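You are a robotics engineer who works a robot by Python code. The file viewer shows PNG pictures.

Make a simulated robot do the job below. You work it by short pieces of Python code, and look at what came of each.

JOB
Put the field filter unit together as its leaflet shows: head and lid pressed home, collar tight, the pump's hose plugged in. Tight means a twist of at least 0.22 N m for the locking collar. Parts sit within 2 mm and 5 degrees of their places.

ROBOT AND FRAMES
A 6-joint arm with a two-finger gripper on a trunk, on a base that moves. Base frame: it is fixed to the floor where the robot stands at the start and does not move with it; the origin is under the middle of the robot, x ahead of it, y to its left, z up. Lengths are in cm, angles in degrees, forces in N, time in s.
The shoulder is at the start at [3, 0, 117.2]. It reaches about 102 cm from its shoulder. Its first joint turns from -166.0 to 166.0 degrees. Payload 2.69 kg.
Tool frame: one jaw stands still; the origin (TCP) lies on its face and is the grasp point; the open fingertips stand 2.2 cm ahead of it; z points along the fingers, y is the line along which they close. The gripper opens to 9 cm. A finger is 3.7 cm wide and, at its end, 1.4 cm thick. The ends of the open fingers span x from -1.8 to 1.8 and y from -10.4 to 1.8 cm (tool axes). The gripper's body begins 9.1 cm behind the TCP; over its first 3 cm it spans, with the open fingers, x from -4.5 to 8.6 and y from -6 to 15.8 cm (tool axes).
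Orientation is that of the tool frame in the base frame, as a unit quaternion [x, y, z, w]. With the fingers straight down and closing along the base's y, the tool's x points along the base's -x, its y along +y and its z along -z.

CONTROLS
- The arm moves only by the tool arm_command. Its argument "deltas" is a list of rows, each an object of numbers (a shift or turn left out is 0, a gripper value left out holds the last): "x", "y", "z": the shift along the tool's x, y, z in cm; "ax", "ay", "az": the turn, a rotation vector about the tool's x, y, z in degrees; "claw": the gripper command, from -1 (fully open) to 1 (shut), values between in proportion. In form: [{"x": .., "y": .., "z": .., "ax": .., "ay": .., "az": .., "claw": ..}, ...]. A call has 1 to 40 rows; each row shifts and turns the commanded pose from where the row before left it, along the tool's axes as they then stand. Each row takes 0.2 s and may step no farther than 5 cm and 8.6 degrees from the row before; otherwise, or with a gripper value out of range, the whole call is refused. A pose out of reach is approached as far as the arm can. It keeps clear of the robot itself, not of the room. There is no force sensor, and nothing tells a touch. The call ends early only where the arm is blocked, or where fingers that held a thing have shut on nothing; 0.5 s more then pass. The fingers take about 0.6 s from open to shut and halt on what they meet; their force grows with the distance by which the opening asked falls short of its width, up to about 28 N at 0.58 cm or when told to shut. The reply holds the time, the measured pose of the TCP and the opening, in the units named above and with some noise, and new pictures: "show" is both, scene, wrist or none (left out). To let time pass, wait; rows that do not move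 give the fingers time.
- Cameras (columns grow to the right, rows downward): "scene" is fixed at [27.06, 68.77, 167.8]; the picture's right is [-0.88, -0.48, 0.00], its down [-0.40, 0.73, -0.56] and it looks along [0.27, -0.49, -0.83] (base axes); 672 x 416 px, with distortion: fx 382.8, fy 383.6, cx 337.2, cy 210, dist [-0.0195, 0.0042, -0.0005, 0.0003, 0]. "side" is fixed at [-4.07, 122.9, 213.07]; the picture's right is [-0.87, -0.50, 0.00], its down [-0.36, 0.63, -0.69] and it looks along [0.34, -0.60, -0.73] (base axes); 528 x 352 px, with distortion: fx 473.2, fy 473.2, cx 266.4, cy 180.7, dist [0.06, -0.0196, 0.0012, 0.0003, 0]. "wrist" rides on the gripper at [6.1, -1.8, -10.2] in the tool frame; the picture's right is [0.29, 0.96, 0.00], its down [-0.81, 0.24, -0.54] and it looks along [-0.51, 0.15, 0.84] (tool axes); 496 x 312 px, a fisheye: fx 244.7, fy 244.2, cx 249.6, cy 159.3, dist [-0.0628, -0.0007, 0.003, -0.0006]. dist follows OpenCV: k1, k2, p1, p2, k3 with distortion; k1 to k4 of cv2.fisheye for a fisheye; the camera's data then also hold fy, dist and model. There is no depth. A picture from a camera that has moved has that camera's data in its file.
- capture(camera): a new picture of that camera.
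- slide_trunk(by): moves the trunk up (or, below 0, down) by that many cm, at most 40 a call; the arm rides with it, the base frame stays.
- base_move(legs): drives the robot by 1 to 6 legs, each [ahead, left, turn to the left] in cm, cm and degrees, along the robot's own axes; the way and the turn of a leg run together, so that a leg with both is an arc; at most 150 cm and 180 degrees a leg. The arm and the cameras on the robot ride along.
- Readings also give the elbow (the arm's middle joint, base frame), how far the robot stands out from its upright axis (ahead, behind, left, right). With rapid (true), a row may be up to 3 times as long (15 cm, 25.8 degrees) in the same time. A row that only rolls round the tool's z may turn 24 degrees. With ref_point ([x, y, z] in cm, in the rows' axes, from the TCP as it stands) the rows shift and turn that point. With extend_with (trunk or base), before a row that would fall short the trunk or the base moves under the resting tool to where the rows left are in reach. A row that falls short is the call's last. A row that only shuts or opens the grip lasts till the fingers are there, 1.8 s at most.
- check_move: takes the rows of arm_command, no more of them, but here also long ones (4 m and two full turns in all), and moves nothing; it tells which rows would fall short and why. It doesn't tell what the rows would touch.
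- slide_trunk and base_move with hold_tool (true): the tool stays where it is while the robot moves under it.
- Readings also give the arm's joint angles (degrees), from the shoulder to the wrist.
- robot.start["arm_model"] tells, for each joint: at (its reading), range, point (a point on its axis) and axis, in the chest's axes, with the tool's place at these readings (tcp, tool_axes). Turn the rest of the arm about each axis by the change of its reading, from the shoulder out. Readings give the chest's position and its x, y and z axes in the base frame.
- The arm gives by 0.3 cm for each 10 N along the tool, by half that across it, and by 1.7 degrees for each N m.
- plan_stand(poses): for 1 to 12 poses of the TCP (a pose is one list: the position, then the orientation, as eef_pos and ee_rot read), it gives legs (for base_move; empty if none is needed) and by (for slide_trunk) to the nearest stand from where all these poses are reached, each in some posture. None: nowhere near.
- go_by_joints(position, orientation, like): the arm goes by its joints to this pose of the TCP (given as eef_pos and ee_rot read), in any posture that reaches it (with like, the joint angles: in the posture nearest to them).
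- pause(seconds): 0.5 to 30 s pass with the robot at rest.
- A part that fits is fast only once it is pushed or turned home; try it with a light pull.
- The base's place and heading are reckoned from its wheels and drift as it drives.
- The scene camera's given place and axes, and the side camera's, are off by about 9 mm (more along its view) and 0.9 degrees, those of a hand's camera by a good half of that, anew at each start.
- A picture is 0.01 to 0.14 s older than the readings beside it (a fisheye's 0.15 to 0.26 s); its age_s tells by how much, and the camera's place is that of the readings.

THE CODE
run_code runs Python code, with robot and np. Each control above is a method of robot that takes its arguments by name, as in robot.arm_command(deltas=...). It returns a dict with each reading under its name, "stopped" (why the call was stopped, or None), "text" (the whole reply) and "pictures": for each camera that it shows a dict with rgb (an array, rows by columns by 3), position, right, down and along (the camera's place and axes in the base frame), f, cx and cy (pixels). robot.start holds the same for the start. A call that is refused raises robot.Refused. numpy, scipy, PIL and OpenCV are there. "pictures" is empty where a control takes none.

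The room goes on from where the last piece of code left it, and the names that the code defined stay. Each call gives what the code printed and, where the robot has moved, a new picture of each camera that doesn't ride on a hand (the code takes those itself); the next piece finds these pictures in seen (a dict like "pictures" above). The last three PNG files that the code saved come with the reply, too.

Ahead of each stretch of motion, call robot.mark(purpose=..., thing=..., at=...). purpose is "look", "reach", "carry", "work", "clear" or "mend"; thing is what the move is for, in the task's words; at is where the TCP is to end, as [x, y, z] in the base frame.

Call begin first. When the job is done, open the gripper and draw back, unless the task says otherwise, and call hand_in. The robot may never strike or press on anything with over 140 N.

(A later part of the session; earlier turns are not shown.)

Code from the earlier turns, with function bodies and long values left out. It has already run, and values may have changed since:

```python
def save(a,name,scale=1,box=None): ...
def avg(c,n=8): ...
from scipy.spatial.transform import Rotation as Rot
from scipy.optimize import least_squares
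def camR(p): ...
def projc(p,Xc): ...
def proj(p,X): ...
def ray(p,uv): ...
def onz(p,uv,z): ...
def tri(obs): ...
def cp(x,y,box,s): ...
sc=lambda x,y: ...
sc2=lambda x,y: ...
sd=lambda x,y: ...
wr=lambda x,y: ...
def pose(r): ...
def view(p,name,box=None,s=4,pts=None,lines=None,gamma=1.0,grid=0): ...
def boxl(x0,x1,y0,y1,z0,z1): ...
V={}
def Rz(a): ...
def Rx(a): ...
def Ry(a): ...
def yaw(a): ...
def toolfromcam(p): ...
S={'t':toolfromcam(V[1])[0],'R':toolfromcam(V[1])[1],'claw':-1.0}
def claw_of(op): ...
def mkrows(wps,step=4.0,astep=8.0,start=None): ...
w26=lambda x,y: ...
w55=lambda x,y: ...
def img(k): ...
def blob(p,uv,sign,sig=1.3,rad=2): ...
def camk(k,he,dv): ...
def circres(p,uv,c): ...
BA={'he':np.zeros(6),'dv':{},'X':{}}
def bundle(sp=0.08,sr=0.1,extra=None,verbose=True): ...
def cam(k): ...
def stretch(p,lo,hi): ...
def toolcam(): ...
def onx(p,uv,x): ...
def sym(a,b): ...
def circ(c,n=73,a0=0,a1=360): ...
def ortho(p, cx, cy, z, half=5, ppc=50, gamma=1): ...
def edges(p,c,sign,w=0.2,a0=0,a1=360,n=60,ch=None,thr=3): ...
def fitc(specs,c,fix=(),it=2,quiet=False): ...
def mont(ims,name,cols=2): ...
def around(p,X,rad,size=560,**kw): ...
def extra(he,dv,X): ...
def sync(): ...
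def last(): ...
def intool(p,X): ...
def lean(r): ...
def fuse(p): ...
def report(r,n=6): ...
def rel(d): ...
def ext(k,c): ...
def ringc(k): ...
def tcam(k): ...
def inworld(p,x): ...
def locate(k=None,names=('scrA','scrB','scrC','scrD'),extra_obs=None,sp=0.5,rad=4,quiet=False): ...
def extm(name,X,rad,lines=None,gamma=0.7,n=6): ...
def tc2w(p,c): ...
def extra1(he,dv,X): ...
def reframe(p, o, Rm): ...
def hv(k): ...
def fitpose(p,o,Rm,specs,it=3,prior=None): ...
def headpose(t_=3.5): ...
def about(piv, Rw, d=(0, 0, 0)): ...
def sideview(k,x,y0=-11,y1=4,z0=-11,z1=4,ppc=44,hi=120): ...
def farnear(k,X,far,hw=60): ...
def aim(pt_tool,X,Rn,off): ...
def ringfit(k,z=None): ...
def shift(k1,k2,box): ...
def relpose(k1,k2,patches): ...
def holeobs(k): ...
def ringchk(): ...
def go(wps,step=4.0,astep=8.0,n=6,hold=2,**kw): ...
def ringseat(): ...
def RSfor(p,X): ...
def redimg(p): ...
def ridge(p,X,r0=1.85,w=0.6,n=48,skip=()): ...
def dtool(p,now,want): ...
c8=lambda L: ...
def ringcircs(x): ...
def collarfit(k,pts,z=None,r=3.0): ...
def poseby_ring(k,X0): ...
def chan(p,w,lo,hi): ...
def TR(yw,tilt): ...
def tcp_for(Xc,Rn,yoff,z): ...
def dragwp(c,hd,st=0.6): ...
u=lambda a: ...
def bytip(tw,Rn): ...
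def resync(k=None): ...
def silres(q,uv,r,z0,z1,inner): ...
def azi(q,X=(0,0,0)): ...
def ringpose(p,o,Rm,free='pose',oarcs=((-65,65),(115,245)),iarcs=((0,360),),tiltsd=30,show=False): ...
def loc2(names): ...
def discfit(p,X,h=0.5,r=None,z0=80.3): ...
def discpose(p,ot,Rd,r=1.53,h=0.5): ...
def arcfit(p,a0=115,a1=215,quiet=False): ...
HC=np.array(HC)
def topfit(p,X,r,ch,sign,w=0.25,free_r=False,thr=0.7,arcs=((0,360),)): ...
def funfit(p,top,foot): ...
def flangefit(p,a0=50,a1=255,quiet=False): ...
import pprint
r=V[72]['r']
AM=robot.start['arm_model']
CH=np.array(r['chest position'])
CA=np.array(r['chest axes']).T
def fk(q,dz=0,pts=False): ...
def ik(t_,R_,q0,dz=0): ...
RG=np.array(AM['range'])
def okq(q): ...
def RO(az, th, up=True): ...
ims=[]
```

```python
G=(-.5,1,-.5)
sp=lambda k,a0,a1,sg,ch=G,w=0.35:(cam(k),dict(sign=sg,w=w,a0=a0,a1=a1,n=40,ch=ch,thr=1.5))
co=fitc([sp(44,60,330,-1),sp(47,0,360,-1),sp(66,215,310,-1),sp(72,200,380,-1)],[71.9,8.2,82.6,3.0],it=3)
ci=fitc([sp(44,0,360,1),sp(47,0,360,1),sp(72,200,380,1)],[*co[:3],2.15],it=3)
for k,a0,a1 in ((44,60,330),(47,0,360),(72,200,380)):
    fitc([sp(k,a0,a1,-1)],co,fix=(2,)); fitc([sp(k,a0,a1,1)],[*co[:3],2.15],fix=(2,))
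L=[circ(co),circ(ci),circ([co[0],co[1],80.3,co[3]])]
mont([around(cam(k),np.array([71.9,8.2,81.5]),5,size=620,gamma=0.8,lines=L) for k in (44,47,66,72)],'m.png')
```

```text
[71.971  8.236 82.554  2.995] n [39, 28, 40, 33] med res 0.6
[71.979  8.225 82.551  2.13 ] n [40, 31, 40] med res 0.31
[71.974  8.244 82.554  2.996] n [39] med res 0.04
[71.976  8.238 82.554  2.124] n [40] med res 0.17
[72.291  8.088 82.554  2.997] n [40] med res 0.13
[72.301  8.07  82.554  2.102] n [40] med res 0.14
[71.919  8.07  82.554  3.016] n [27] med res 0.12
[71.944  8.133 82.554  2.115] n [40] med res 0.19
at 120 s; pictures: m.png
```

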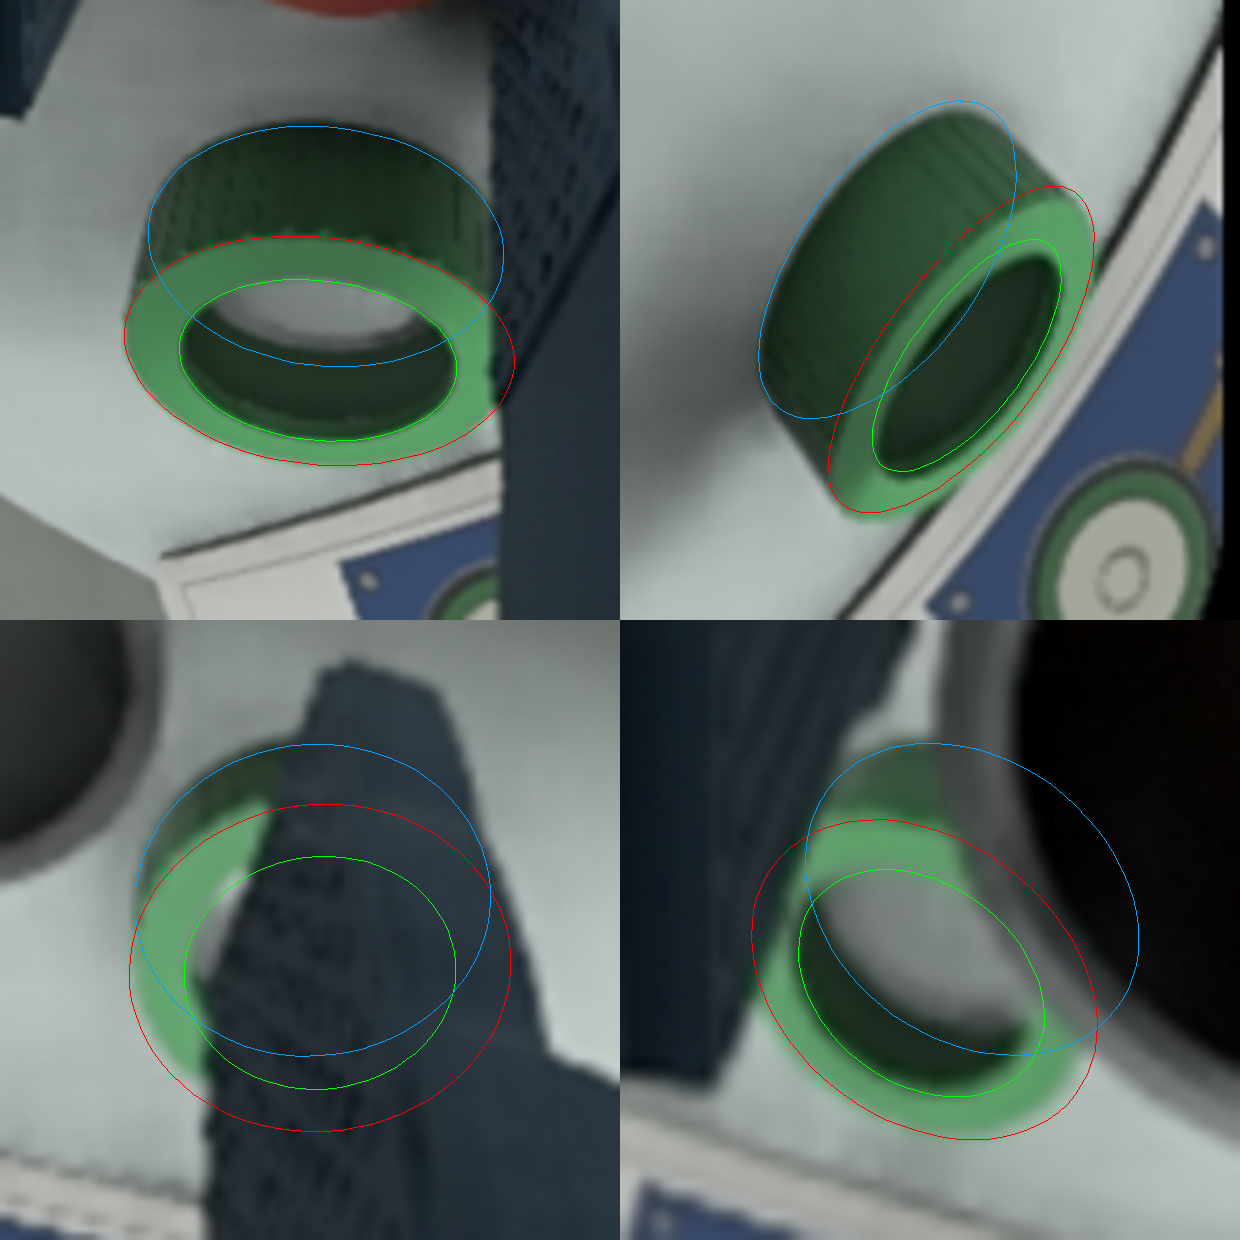

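```python
TH=57.0
sT,cT=np.sin(np.radians(TH)),np.cos(np.radians(TH))
# collar top-face centre in the tool for the planned grip
CT=np.array([-0.5*cT-0.42*sT,-2.92,-0.5*sT+0.42*cT]); print(CT)
def cpose(top,az,ct=None,off=(0,0,0)):
    Rn=RO(az,TH); return (np.array(top,float)-Rn@(CT if ct is None else ct)-np.array(off),Rn)
def simq(wps,q0,start=None,step=4,astep=8,every=3):
    t_,R_=start or (S['t'],S['R']); rows,_,_=mkrows(wps,step,astep,(t_,R_)); q=np.array(q0,float); out=[]
    for i,w in enumerate(rows):
        t_=t_+R_@[w.get(k,0) for k in 'xyz']; R_=R_@Rot.from_rotvec([w.get(k,0) for k in('ax','ay','az')],degrees=True).as_matrix()
        q,e=ik(t_,R_,q); c_=clear(t_,R_); out.append(q)
        if i%every==0 or not okq(q) or i==len(rows)-1: print(i,t_.round(1),q.round(0),okq(q),'clear tower,leaflet',np.round(c_,1))
    return q,t_,R_
def boxpts(x0,x1,y0,y1,z0,z1):
    g=np.meshgrid(*[np.linspace(a,b,max(2,int((b-a)/0.8)+1)) for a,b in((x0,x1),(y0,y1),(z0,z1))]); return np.c_[g[0].ravel(),g[1].ravel(),g[2].ravel()]
HP=np.r_[boxpts(-4.5,4.5,-6,15.8,-17,-9.1),boxpts(4.5,9,-5,2,-15,-9.1),boxpts(-5.5,5.5,-5.5,5.5,-29,-17),boxpts(-1.9,1.9,0,1.8,-3,2.2),boxpts(-2.5,2.5,0,4,-9,-3),boxpts(-1.9,1.9,-8.5,-6,-9,1.6)]
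def clear(t_,R_):
    W=t_+HP@R_.T; rr=np.hypot(W[:,0]-HC[0],W[:,1]-HC[1])
    d=np.minimum(np.hypot(np.clip(rr-2.1,0,None),np.clip(W[:,2]-102.3,0,None)),np.hypot(np.clip(rr-3.5,0,None),np.clip(W[:,2]-89,0,None)))
    dl=np.hypot(np.clip((79-W[:,0])*0.871+(W[:,2]-80.3)*0.49,0,None),np.clip(-4-W[:,1],0,None))
    return d.min(),dl.min()
COL=np.array([71.97,8.2,82.58])
tg,Rg=cpose(COL,-130); yv=Rg[:,1]
wA=[([53.46,20.05,105.6],None,7.4,3),([57,17,107],RO(-20,6)),([63,11,104.5],RO(-60,22)),([69,7,97],RO(-100,42)),(tg+0.5*yv+[-0.7,-0.7,7],RO(-125,54)),(tg+0.5*yv+[0,0,3.2],Rg)]
q,t_,R_=simq(wA,V[72]['r']['joint angles'])
path=[(-130,[72,8.2,86]),(-114,[69.5,7.6,90.5]),(-90,[64,6.5,96]),(-66,[58,5.5,100]),(-42,[52.5,5.5,102.5]),(-18,[49,6.3,104]),(6,[47.8,8,105.3]),(30,[47.8,10,106.5]),(54,[48.8,12.3,107.3]),(78,[50.3,14.4,107.6]),(102,[51.8,16,107.6]),(126,[53,17,107.4]),(150,[53.4,17.2,107])]
wB=[cpose(c_,a_) for a_,c_ in path]
q,t_,R_=simq(wB,q,(tg,Rg),astep=8.2)
```

```text
[-0.625 -2.92  -0.191]
0 [ 53.5  20.  103. ] [  2.  27.   0. 110.   0.  43.  -2.] True clear tower,leaflet [ 0.8 30.6]
3 [ 55.8  18.  106.5] [  4.  29.   0. 100.   1.  55.   8.] True clear tower,leaflet [ 2.1 29.9]
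6 [ 59.   15.  106.2] [ 9. 37.  0. 88.  6. 66. 21.] True clear tower,leaflet [ 2.7 22.2]
9 [ 62.   12.  104.9] [14. 45.  0. 76. 13. 74. 34.] True clear tower,leaflet [ 5.4 15.7]
12 [ 65.    9.7 102. ] [20. 53.  0. 68. 24. 77. 44.] True clear tower,leaflet [ 5.9 10.8]
15 [68.   7.7 98.3] [24. 59.  0. 65. 38. 75. 52.] True clear tower,leaflet [6.9 7.4]
18 [71.6  6.3 93.5] [27. 65.  0. 66. 54. 67. 55.] True clear tower,leaflet [9.5 5.9]
21 [74.9  6.4 86.2] [27. 73.  0. 68. 76. 58. 47.] True clear tower,leaflet [11.4  3.4]
0 [74.6  6.7 86.4] [27. 72.  0. 70. 77. 57. 46.] True clear tower,leaflet [10.9  3.8]
3 [70.6  6.9 92.8] [29. 71.  0. 59. 57. 78. 50.] True clear tower,leaflet [8.4 4.3]
6 [64.8  7.  97.8] [28. 70.  0. 52. 43. 97. 44.] True clear tower,leaflet [7.2 6.7]
9 [ 58.3   7.4 101.3] [ 25.  66.   0.  54.  29. 109.  30.] True clear tower,leaflet [ 5.8 11.6]
12 [ 52.5   8.4 103.4] [ 20.  60.   0.  63.  12. 112.  12.] True clear tower,leaflet [ 4.1 17.3]
15 [ 48.6   9.8 104.9] [ 13.  54.   0.  74.  -3. 109.  -3.] True clear tower,leaflet [ 2.9 19.7]
18 [ 46.6  11.3 106.1] [  5.  48.   0.  84. -16. 103. -14.] True clear tower,leaflet [ 3.9 22.1]
21 [ 46.   12.7 107.2] [ -3.  42.   0.  94. -29.  95. -23.] True clear tower,leaflet [ 5.2 25.7]
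24 [ 46.5  13.9 107.8] [-10.  37.   0. 105. -41.  84. -30.] True clear tower,leaflet [ 5.  31.8]
27 [ 47.9  14.6 108. ] [-15.  31.   0. 116. -56.  72. -33.] True clear tower,leaflet [ 3.4 32.1]
30 [ 49.7  14.9 108. ] [-17.  25.   0. 127. -76.  60. -32.] True clear tower,leaflet [ 3.2 30.8]
33 [ 51.4  14.7 107.7] [ -12.   20.    0.  138. -106.   48.  -25.] True clear tower,leaflet [ 2.9 30.7]
35 [ 52.4  14.4 107.4] [  -5.   18.    0.  143. -135.   42.  -16.] True clear tower,leaflet [ 2.5 31.3]
at 120 s; pictures: none, as the robot has not moved
```

```python
wA=[([53.46,20.05,105.8],None,7.4,2.7),([54.5,19.3,107.3],RO(-6,2)),([58,16,107.3],RO(-26,8)),([63,11,104.5],RO(-60,22)),([69,7,97],RO(-100,42)),(tg+0.5*yv+[-0.7,-0.7,7],RO(-125,54)),(tg+0.5*yv+[0,0,3.2],Rg,None,2)]
rows,_,_=mkrows(wA); ck=robot.check_move(deltas=rows); print(len(rows),ck['text'])
```

```text
24 every row is in reach
at 120 s; pictures: scene, side
```

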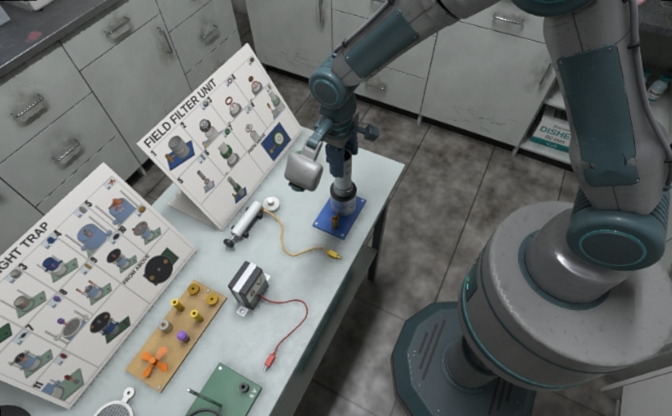

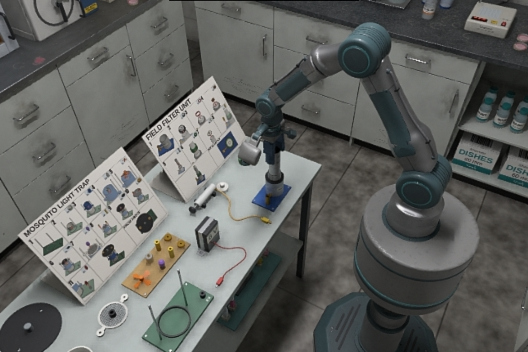

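```python
robot.mark(purpose='reach',thing='locking collar',at=list(tg))
go(wA)
p=last()
def colfit(p,c0,z=None):
    co=fitc([(p,dict(sign=-1,w=0.3,n=60,ch=G,thr=1.5))],[*c0,3.0],fix=(3,),it=3,quiet=True)
    ci=fitc([(p,dict(sign=1,w=0.3,n=60,ch=G,thr=1.5))],[*co[:3],2.125],fix=(3,),it=3,quiet=True)
    print('outer',co[:3],intool(p,co[:3]),'inner',ci[:3],intool(p,ci[:3])); return co,ci
co,ci=colfit(p,COL)
view(p,'w.png',s=2.6,gamma=0.8,lines=[circ(co),circ(ci),circ([co[0],co[1],80.3,3])])
extm('e.png',np.array([72,3,88]),20)
```

```text
V73 time 126.0 stopped=None op=7.39 cmd=[74.911  6.385 86.2  ] model=[75.039  6.347 86.188] cam-model=[-0.016  0.151  0.269] read-model=[0.051 0.013 0.282] rot err=[-0.041  0.003  0.177] J=[27.5, 71.6, 0.0, 69.2, 76.2, 57.6, 46.5] trunk=[-24.0, 30.0]
   lean [0.0039, -0.0016, 1.0]
outer [71.657  8.019 82.327] [-3.773 -3.648  1.376] inner [71.679  8.049 82.277] [-3.795 -3.65   1.435]
at 126 s; pictures: scene, side, w.png, e.png
```

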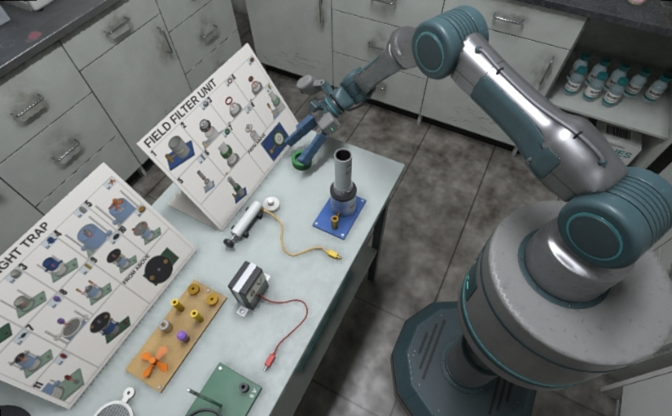

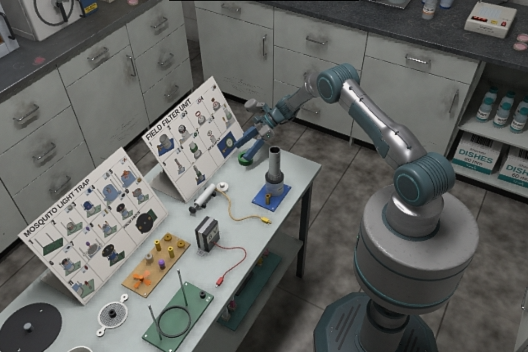

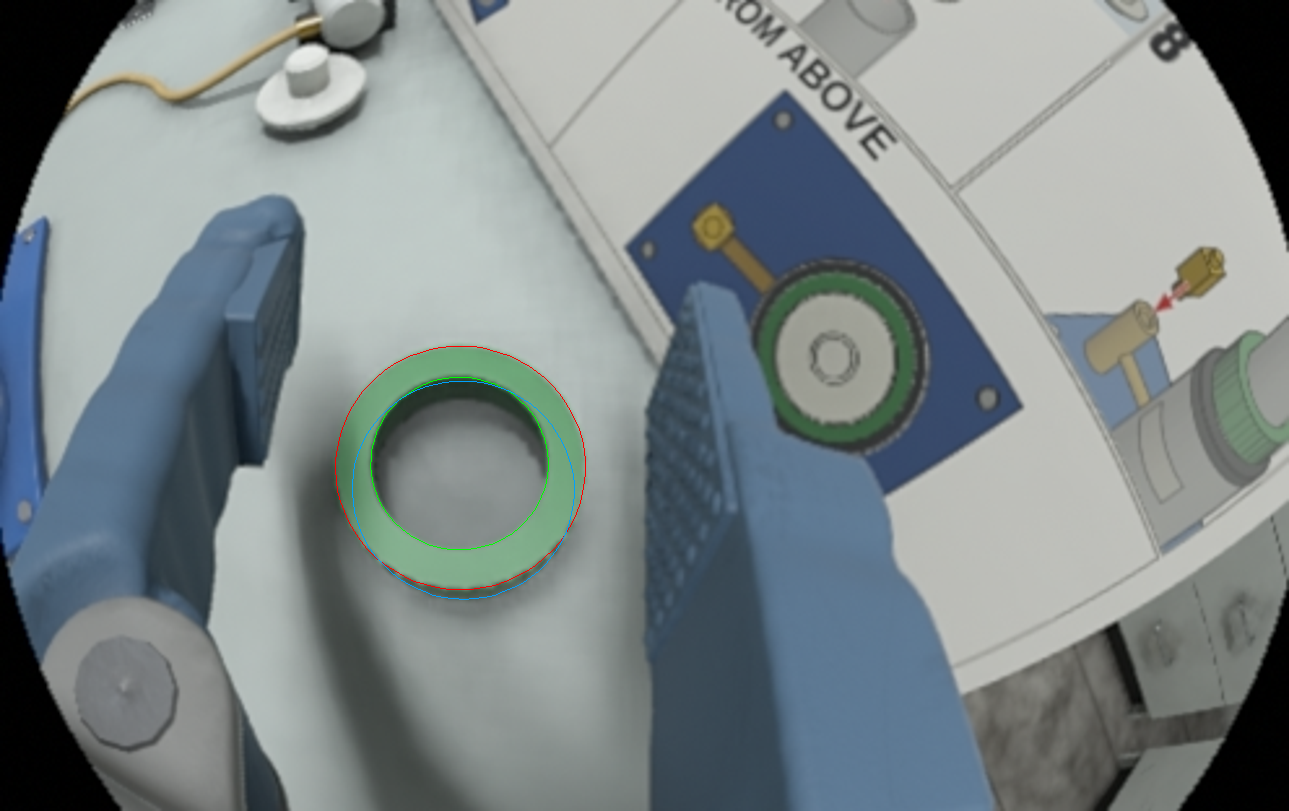

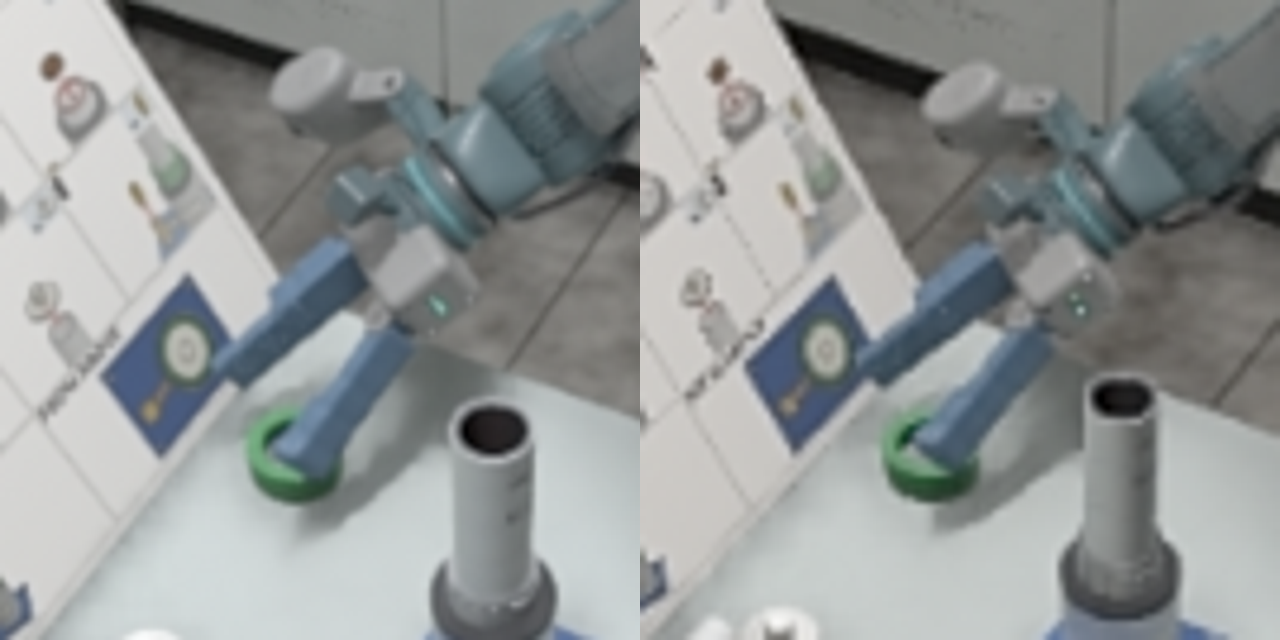

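```python
fw=np.array([Rg[0,2],Rg[1,2],0]); fw/=np.linalg.norm(fw)
go([(rel(-0.35*fw-0.15*yv+[0,0,-1.8]),None,None,1.0),(rel(-0.35*fw-0.35*yv+[0,0,-3.0]),None,None,0.7),(rel(-0.35*fw-0.68*yv+[0,0,-3.45]),None,None,0.35)])
p=last()
co,ci=colfit(p,inworld(p,CT))
view(p,'w.png',s=2.6,gamma=0.8,lines=[circ(co),circ(ci),circ([co[0],co[1],co[2]-2.28,3])])
```

```text
V74 time 127.6 stopped=None op=7.39 cmd=[74.165  6.554 82.75 ] model=[74.29   6.513 82.737] cam-model=[ 0.035 -0.075  0.267] read-model=[0.1   0.097 0.153] rot err=[ 0.077 -0.141  0.269] J=[27.6, 75.1, 0.0, 68.2, 77.7, 57.1, 43.6] trunk=[-24.0, 30.0]
   lean [0.0039, -0.0017, 1.0]
outer [71.633  7.86  82.422] [-0.662 -2.92  -0.352] inner [71.648  7.887 82.4  ] [-0.664 -2.926 -0.315]
at 128 s; pictures: scene, side, w.png
```

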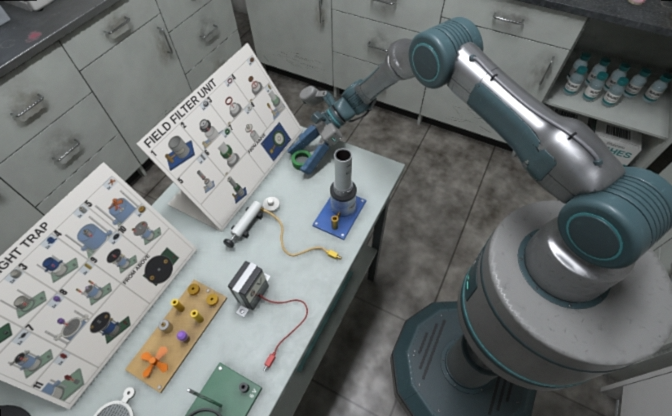

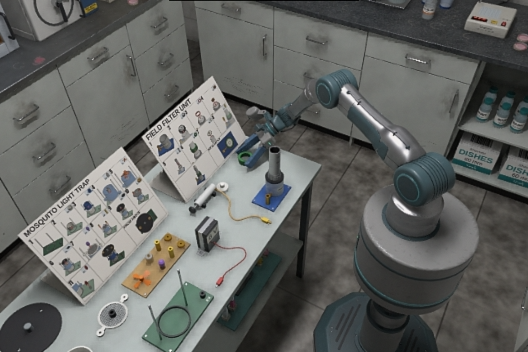

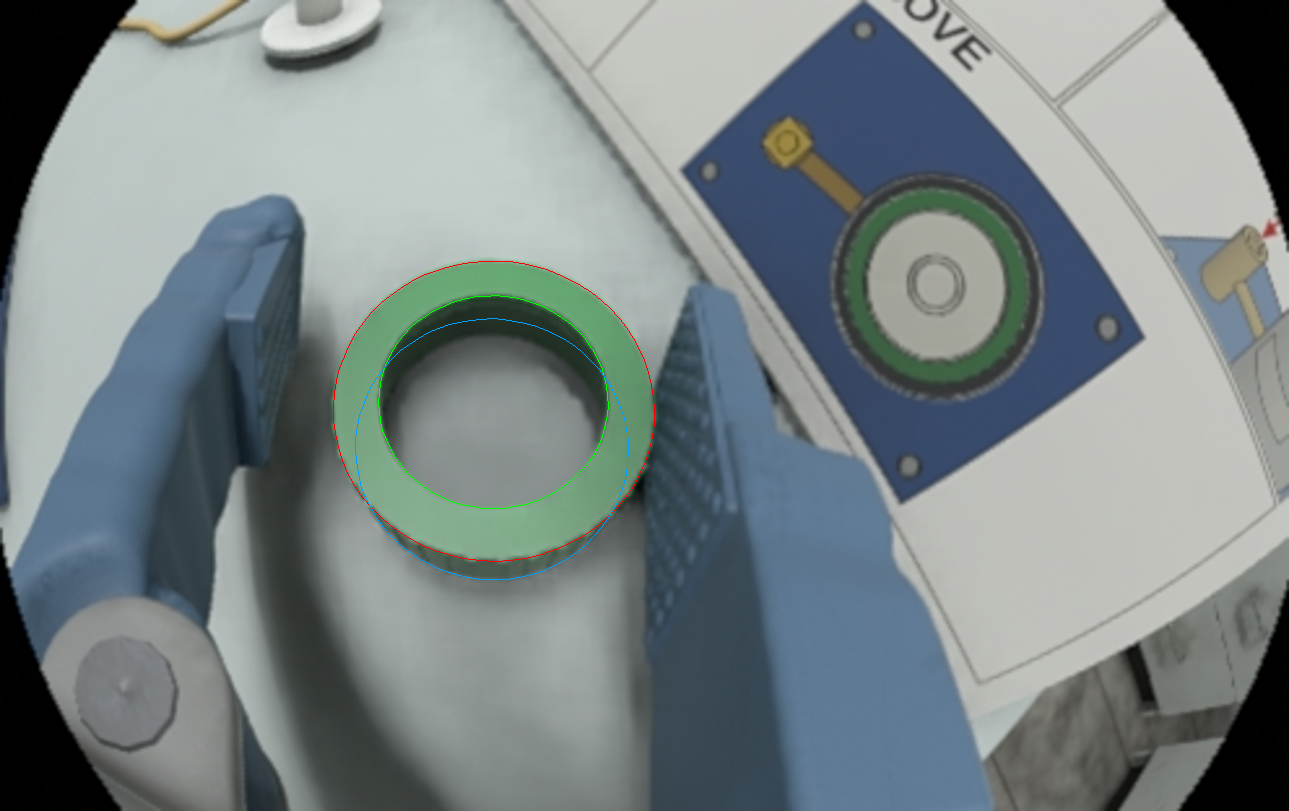

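```python
t=S['t'].copy()
go([(t,None,6.3),(t,None,None),(t,None,5.45),(t,None,None)],hold=2)
def colpose(p,ct,Rc,arcs=((0,360),),inner=True,quiet=False,iarcs=((0,360),)):
    o=inworld(p,ct); Rm=p['Rt']@Rc
    for it in range(3):
        q=reframe(p,o,Rm); a=azi(q)
        eo=np.concatenate([edges(q,[0,0,0,3.0],-1,0.22,a+x,a+y,n=int((y-x)/3),ch=G,thr=1.5) for x,y in arcs])
        ei=np.concatenate([edges(q,[0,0,0,2.125],1,0.22,a+x,a+y,n=int((y-x)/3),ch=G,thr=1.5) for x,y in iarcs])
        def g(x):
            q=reframe(p,o+x[:3],Rot.from_rotvec([x[3],x[4],0],degrees=True).as_matrix()@Rm)
            return np.r_[circres(q,eo,np.array([0,0,0,3.0])),circres(q,ei,np.array([0,0,0,2.12]))]
        s=least_squares(g,np.zeros(5),loss='cauchy',f_scale=0.3); o=o+s.x[:3]; Rm=Rot.from_rotvec([s.x[3],s.x[4],0],degrees=True).as_matrix()@Rm
    nt=p['Rt'].T@Rm[:,2]
    if not quiet: print('collar',o,'-HC',o-HC,'tool',intool(p,o),'pitch %.2f roll %.2f'%(np.degrees(np.arctan2(nt[0],-nt[2])),np.degrees(np.arcsin(nt[1]))),len(eo),len(ei),np.median(abs(s.fun)).round(2))
    return intool(p,o),p['Rt'].T@Rm
RC0=cam(74)['Rt'].T.copy()
colpose(cam(74),[-0.66,-2.92,-0.34],RC0)
ct,rc=colpose(last(),[-0.66,-2.85,-0.34],RC0)
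view(last(),'w.png',box=(90,70,290,250),s=5,gamma=0.8)
```

```text
V75 time 129.4 stopped=None op=5.87 cmd=[74.165  6.554 82.75 ] model=[74.29   6.513 82.737] cam-model=[0.002 0.115 0.281] read-model=[0.1   0.147 0.163] rot err=[0.14  0.094 0.251] J=[27.6, 75.1, 0.0, 68.1, 77.5, 57.2, 43.9] trunk=[-24.0, 30.0]
   lean [0.0039, -0.0017, 1.0]
collar [71.643  7.871 82.431] -HC [18.236 -9.243 -8.184] tool [-0.647 -2.919 -0.344] pitch 57.58 roll 0.24 120 120 0.14
collar [71.727  7.835 82.481] -HC [18.32  -9.279 -8.134] tool [-0.616 -2.8   -0.363] pitch 57.64 roll 0.15 120 120 0.16
at 129 s; pictures: scene, side, w.png
```

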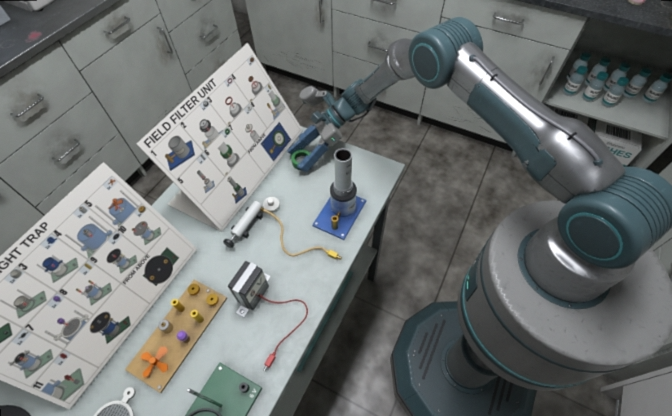

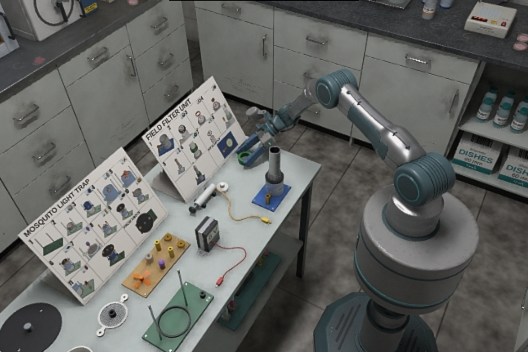

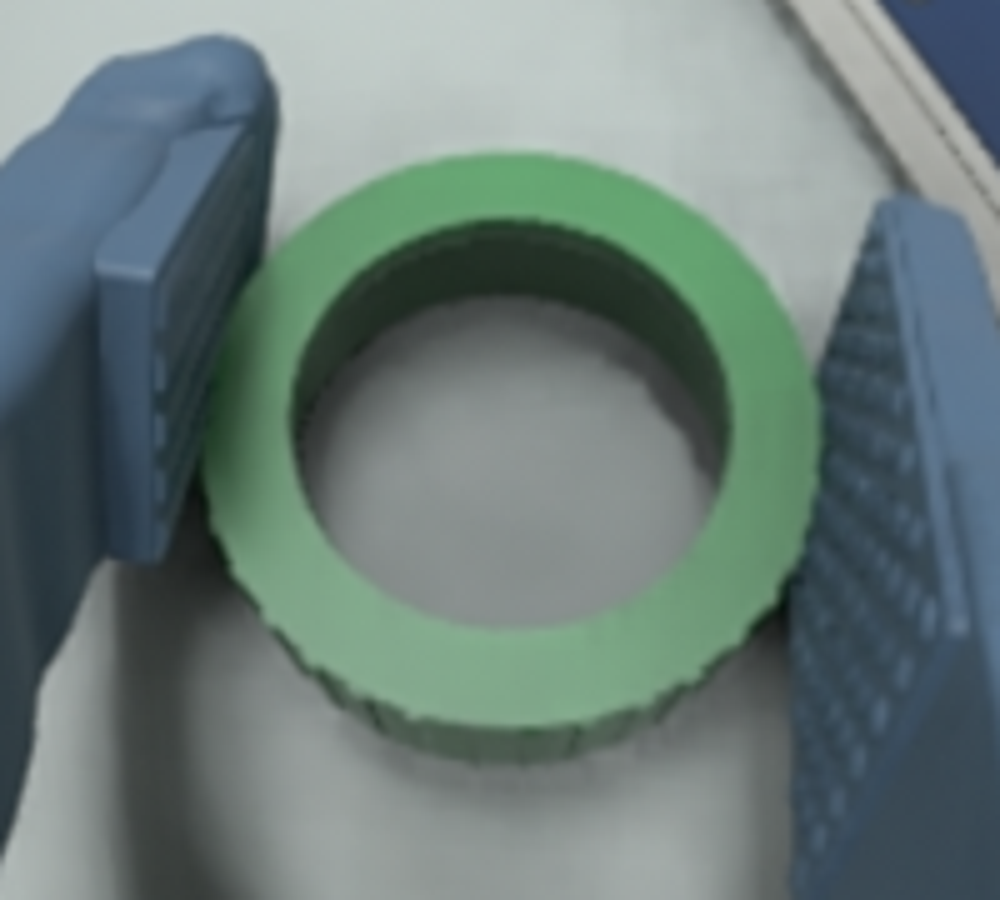

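```python
CT=np.array([-0.616,-2.80,-0.363])
robot.mark(purpose='carry',thing='locking collar',at=list(cpose([53.4,17.15,92.5],142)[0]))
go([(rel([0,0,3]),None,None,1.5)])
ct,rc=colpose(last(),CT,RC0)
path=[(-114,[69.3,7.4,90.5]),(-90,[64,6.5,96]),(-66,[58,5.5,100]),(-42,[52.3,5.5,102.5]),(-18,[48.7,6.3,104]),(6,[47.6,8,105.3]),(30,[47.8,10,106.5]),(54,[48.8,12.3,107.3]),(78,[50.3,14.4,107.6]),(102,[51.8,16,107.6]),(126,[53,17,107.2]),(142,[53.35,17.1,106.0])]
wB=[cpose(c_,a_) for a_,c_ in path]
rows,_,_=mkrows(wB,4,8.2); ck=robot.check_move(deltas=rows); print(len(rows),ck['text'])
if np.linalg.norm(ct-CT)<0.1 and 'every row is in reach' in ck['text']:
    go(wB,astep=8.2)
    p=last(); ct,rc=colpose(p,CT,RC0)
    view(p,'w.png',s=2.6,gamma=0.8,lines=[circ([HC[0],HC[1]+0.16,102.28,2.05])],pts=[BA['X'][n] for n in('scrA','scrB','scrC','scrD')])
```

```text
V76 time 130.3 stopped=None op=5.87 cmd=[74.165  6.554 85.75 ] model=[74.293  6.508 85.737] cam-model=[0.061 0.047 0.443] read-model=[0.267 0.072 0.273] rot err=[0.084 0.039 0.217] J=[27.6, 71.4, 0.0, 70.7, 76.8, 57.5, 45.2] trunk=[-24.0, 30.0]
   lean [0.0039, -0.0017, 1.0]
collar [71.745  7.82  85.493] -HC [18.337 -9.295 -5.122] tool [-0.629 -2.8   -0.352] pitch 57.35 roll 0.26 120 120 0.15
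34 every row is in reach
V77 time 138.6 stopped=None op=5.87 cmd=[ 52.13   14.5   106.319] model=[ 52.117  14.621 106.432] cam-model=[-0.051 -0.04   0.09 ] read-model=[ 0.033 -0.091  0.028] rot err=[ 0.087 -0.182  0.452] J=[-8.3, 20.4, 0.0, 141.2, -122.5, 45.6, -18.3] trunk=[-24.0, 30.0]
   lean [0.0024, 0.0002, 1.0]
collar [ 53.33   17.219 106.13 ] -HC [-0.078  0.105 15.515] tool [-0.612 -2.811 -0.341] pitch 57.72 roll -0.03 119 120 0.16
at 139 s; pictures: scene, side, w.png
```

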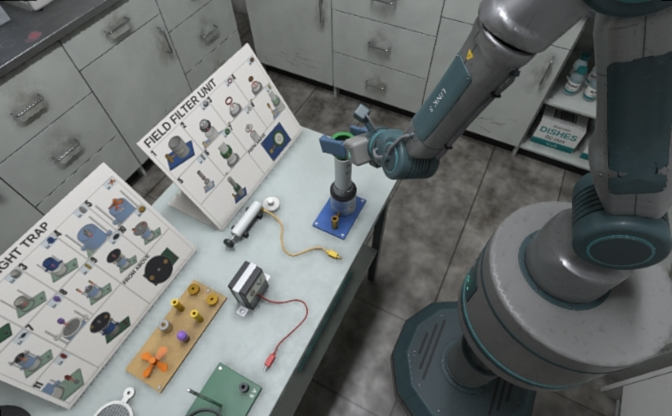

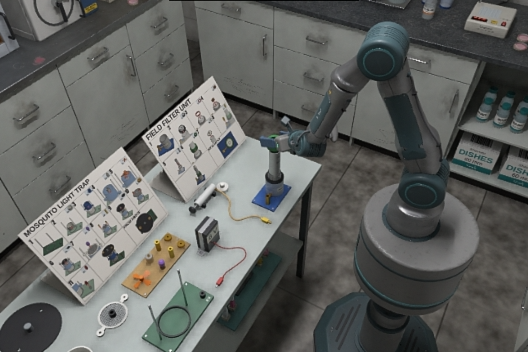

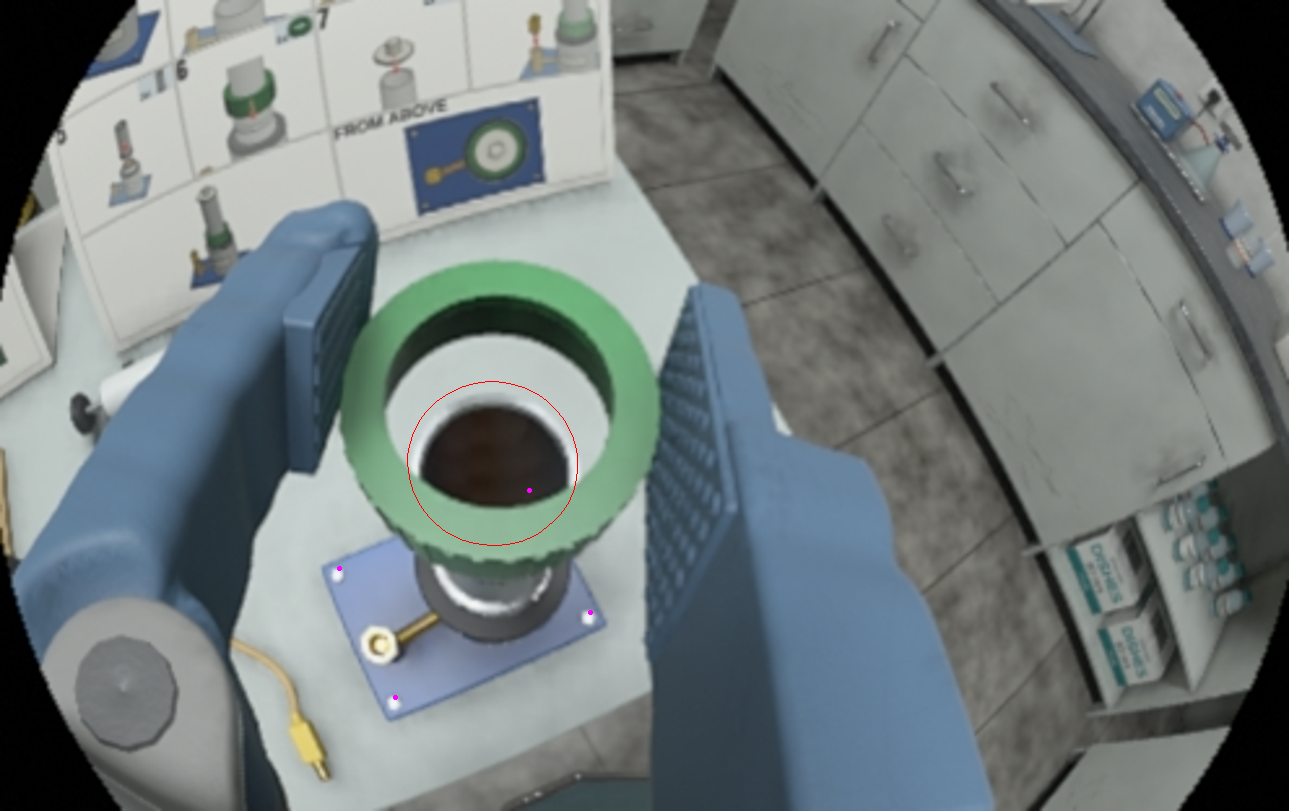

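```python
p=locate(None,('scrA','scrC','scrD'),sp=0.2,rad=3)
AZ=142; Rn=RO(AZ,TH); yv=Rn[:,1].copy(); fw=np.array([Rn[0,2],Rn[1,2],0]); fw/=np.linalg.norm(fw)
def mouth(p,c0,a=95,r=1.70,fix=(2,3)):
    a0=AZ+180
    return fitc([(p,dict(sign=1,w=0.3,a0=a0-a,a1=a0+a,n=60))],[*c0,r],fix=fix,it=3)
FTOP=np.array([HC[0],HC[1]+0.16,102.28])
m1=mouth(p,FTOP); m2=mouth(p,FTOP,fix=(2,)); m3=mouth(p,FTOP,fix=(3,))
cw=inworld(p,CT)
for m in (m1,m2,m3,FTOP): d=m[:3]-cw; print('funnel-collar fw,y,z',d@fw,d@yv,d[2])
view(p,'w.png',box=(120,90,270,280),s=6,gamma=1.5,lines=[circ(m2),circ([*FTOP,2.05])])
```

```text
located [ 52.353  14.38  106.454] minus model [ 0.237 -0.241  0.022] res [ 0.04  0.09  0.   -0.02 -0.03 -0.1 ]
[ 53.471  17.054 102.28    1.7  ] n [60] med res 0.65
[ 53.377  17.11  102.28    1.792] n [60] med res 0.22
[ 53.163  17.212 103.017   1.7  ] n [60] med res 0.22
funnel-collar fw,y,z -0.10925739251297795 0.002012175107674751 -3.8620603955299373
funnel-collar fw,y,z -0.21859020725347753 0.015290302653585374 -3.8620603955299373
funnel-collar fw,y,z -0.4498623475205646 0.06674506815232806 -3.1250211645573387
funnel-collar fw,y,z -0.2950555210789738 -0.13302413627022946 -3.8620603955299373
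at 139 s; pictures: w.png
```

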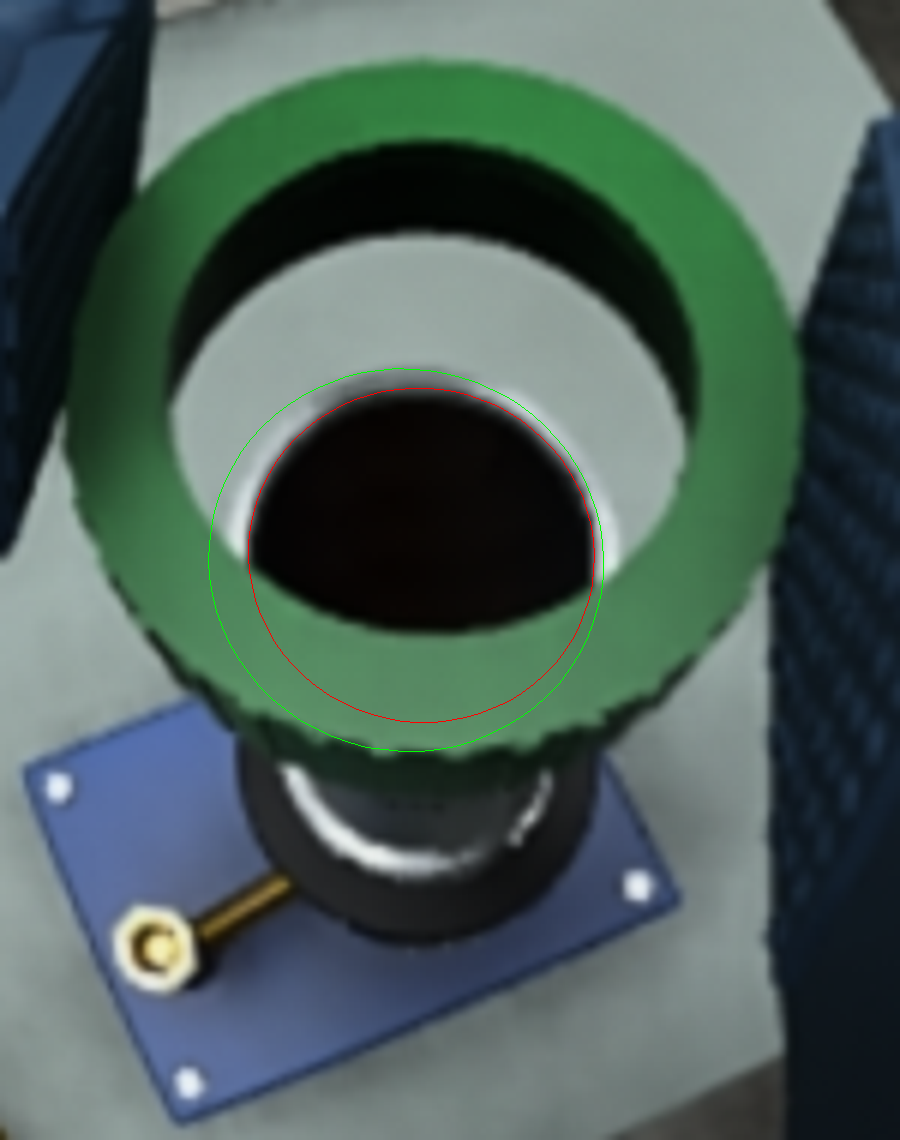

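```python
go([(rel(-0.2*fw+[0,0,-1.0]),None,None,1),(rel(-0.2*fw+[0,0,-2.9]),None,None,0.65)])
def fmeas(k=None):
    p=locate(k,('scrA','scrC','scrD'),sp=0.2,rad=3); ct,rc=colpose(p,CT,RC0)
    m2=mouth(p,[53.38,17.11,102.28],a=120,r=1.76,fix=(2,))
    d=m2[:3]-inworld(p,CT); print('funnel-collar fw,y,z',(d@fw).round(3),(d@yv).round(3),d[2].round(3))
    view(p,'w.png',box=(120,90,270,240),s=7,gamma=1.3,lines=[circ(m2),circ([*m2[:3],2.05])]); view(p,'w2.png',box=(120,90,270,240),s=7,gamma=1.3)
    return p,m2
p,m2=fmeas()
```

```text
V78 time 140.0 stopped=None op=5.87 cmd=[ 51.973  14.623 103.419] model=[ 51.961  14.743 103.532] cam-model=[-0.089 -0.245  0.069] read-model=[-0.141 -0.183  0.008] rot err=[ 0.037 -0.082  0.398] J=[-8.4, 25.2, 0.0, 141.7, -126.5, 48.6, -12.3] trunk=[-24.0, 30.0]
   lean [0.0024, 0.0002, 1.0]
located [ 52.09   14.355 103.597] minus model [ 0.129 -0.389  0.066] res [-0.03  0.11 -0.11 -0.13  0.16 -0.02]
collar [ 53.31   16.96  103.243] -HC [-0.097 -0.155 12.628] tool [-0.641 -2.807 -0.331] pitch 56.82 roll 0.18 120 120 0.18
[ 53.385  17.098 102.28    1.805] n [60] med res 0.26
funnel-collar fw,y,z -0.013 -0.162 -1.002
at 140 s; pictures: scene, side, w.png, w2.png
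```

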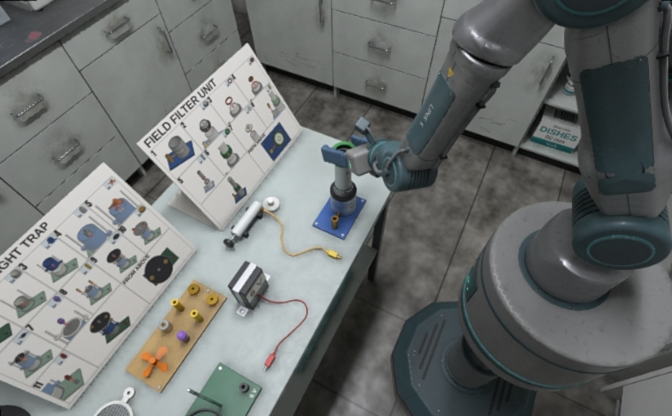

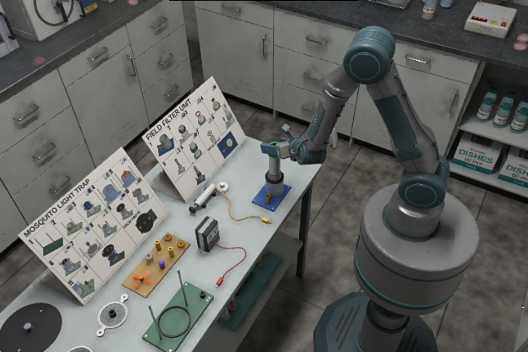

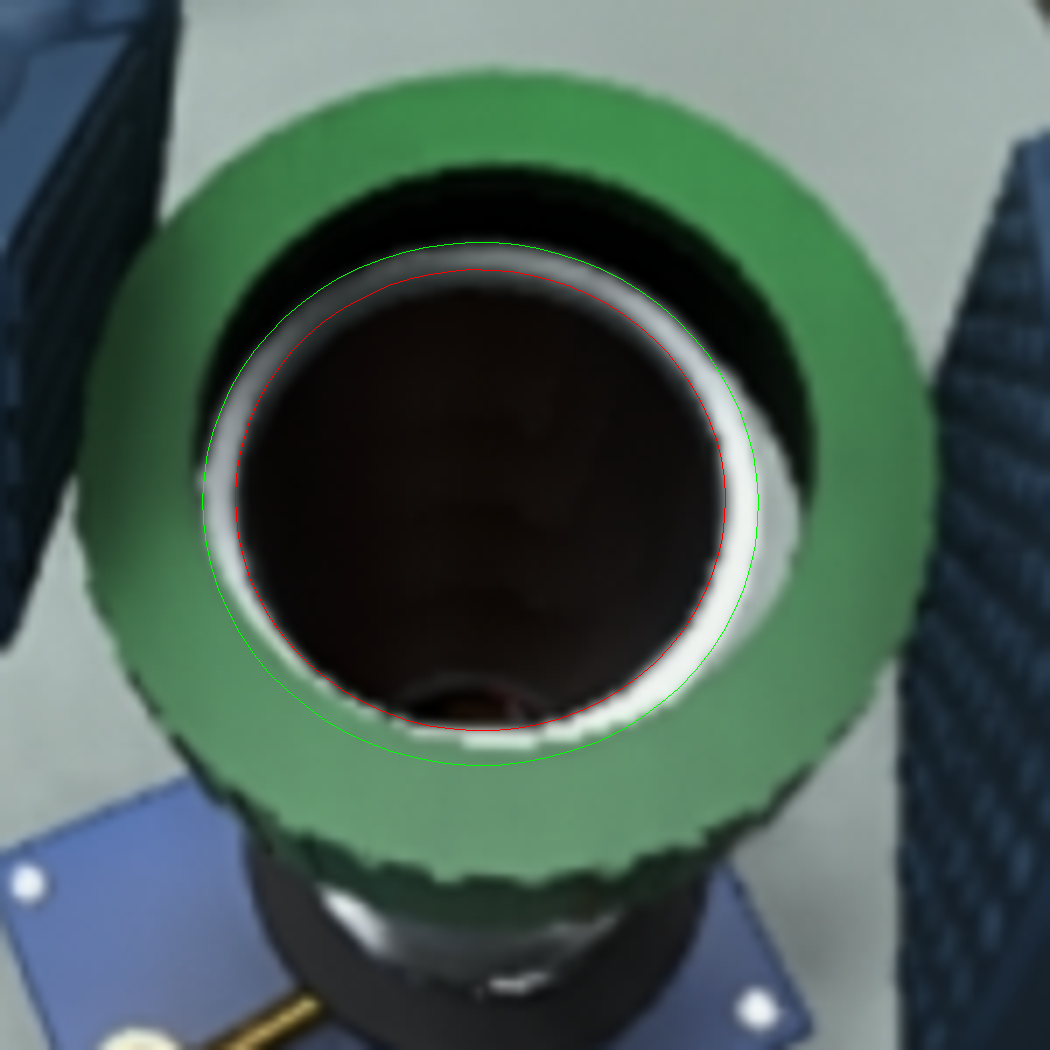

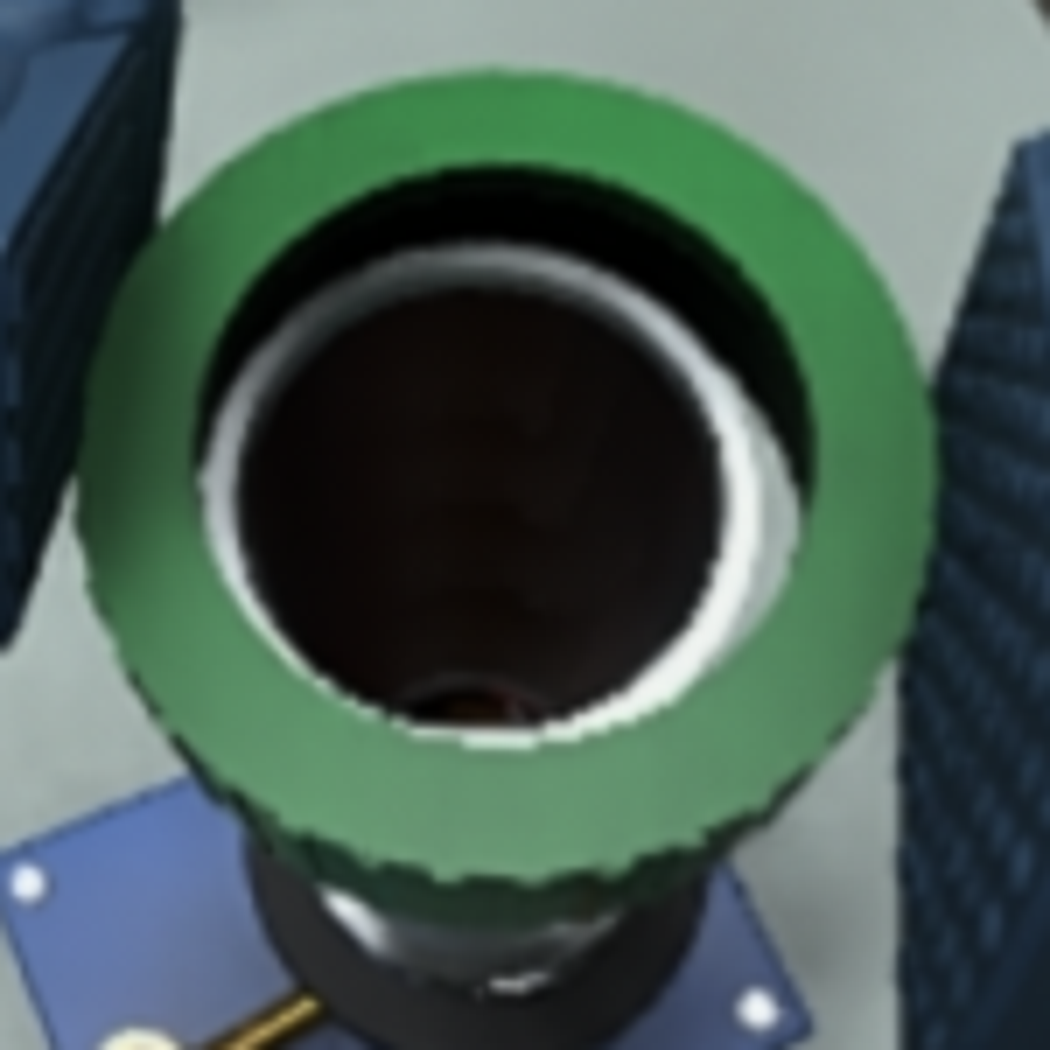

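```python
go([(rel(-0.17*yv+[0,0,-0.3]),None,None,0.2)])
p,m2=fmeas()
```

```text
V79 time 140.9 stopped=None op=5.87 cmd=[ 52.077  14.757 103.119] model=[ 52.076  14.877 103.226] cam-model=[ 0.015 -0.119 -0.064] read-model=[-0.136 -0.347 -0.116] rot err=[ 0.04  -0.136  0.384] J=[-8.6, 26.1, 0.0, 141.4, -126.7, 49.1, -11.7] trunk=[-24.0, 30.0]
   lean [0.0025, 0.0002, 1.0]
located [ 52.197  14.549 103.237] minus model [ 0.121 -0.328  0.01 ] res [-0.05  0.14 -0.11 -0.16  0.18 -0.02]
collar [ 53.419  17.155 102.875] -HC [ 0.011  0.041 12.26 ] tool [-0.65  -2.808 -0.327] pitch 56.57 roll 0.17 120 120 0.21
[ 53.371  17.11  102.28    1.799] n [60] med res 0.01
funnel-collar fw,y,z 0.003 0.057 -0.643
at 141 s; pictures: scene, side, w.png, w2.png
```

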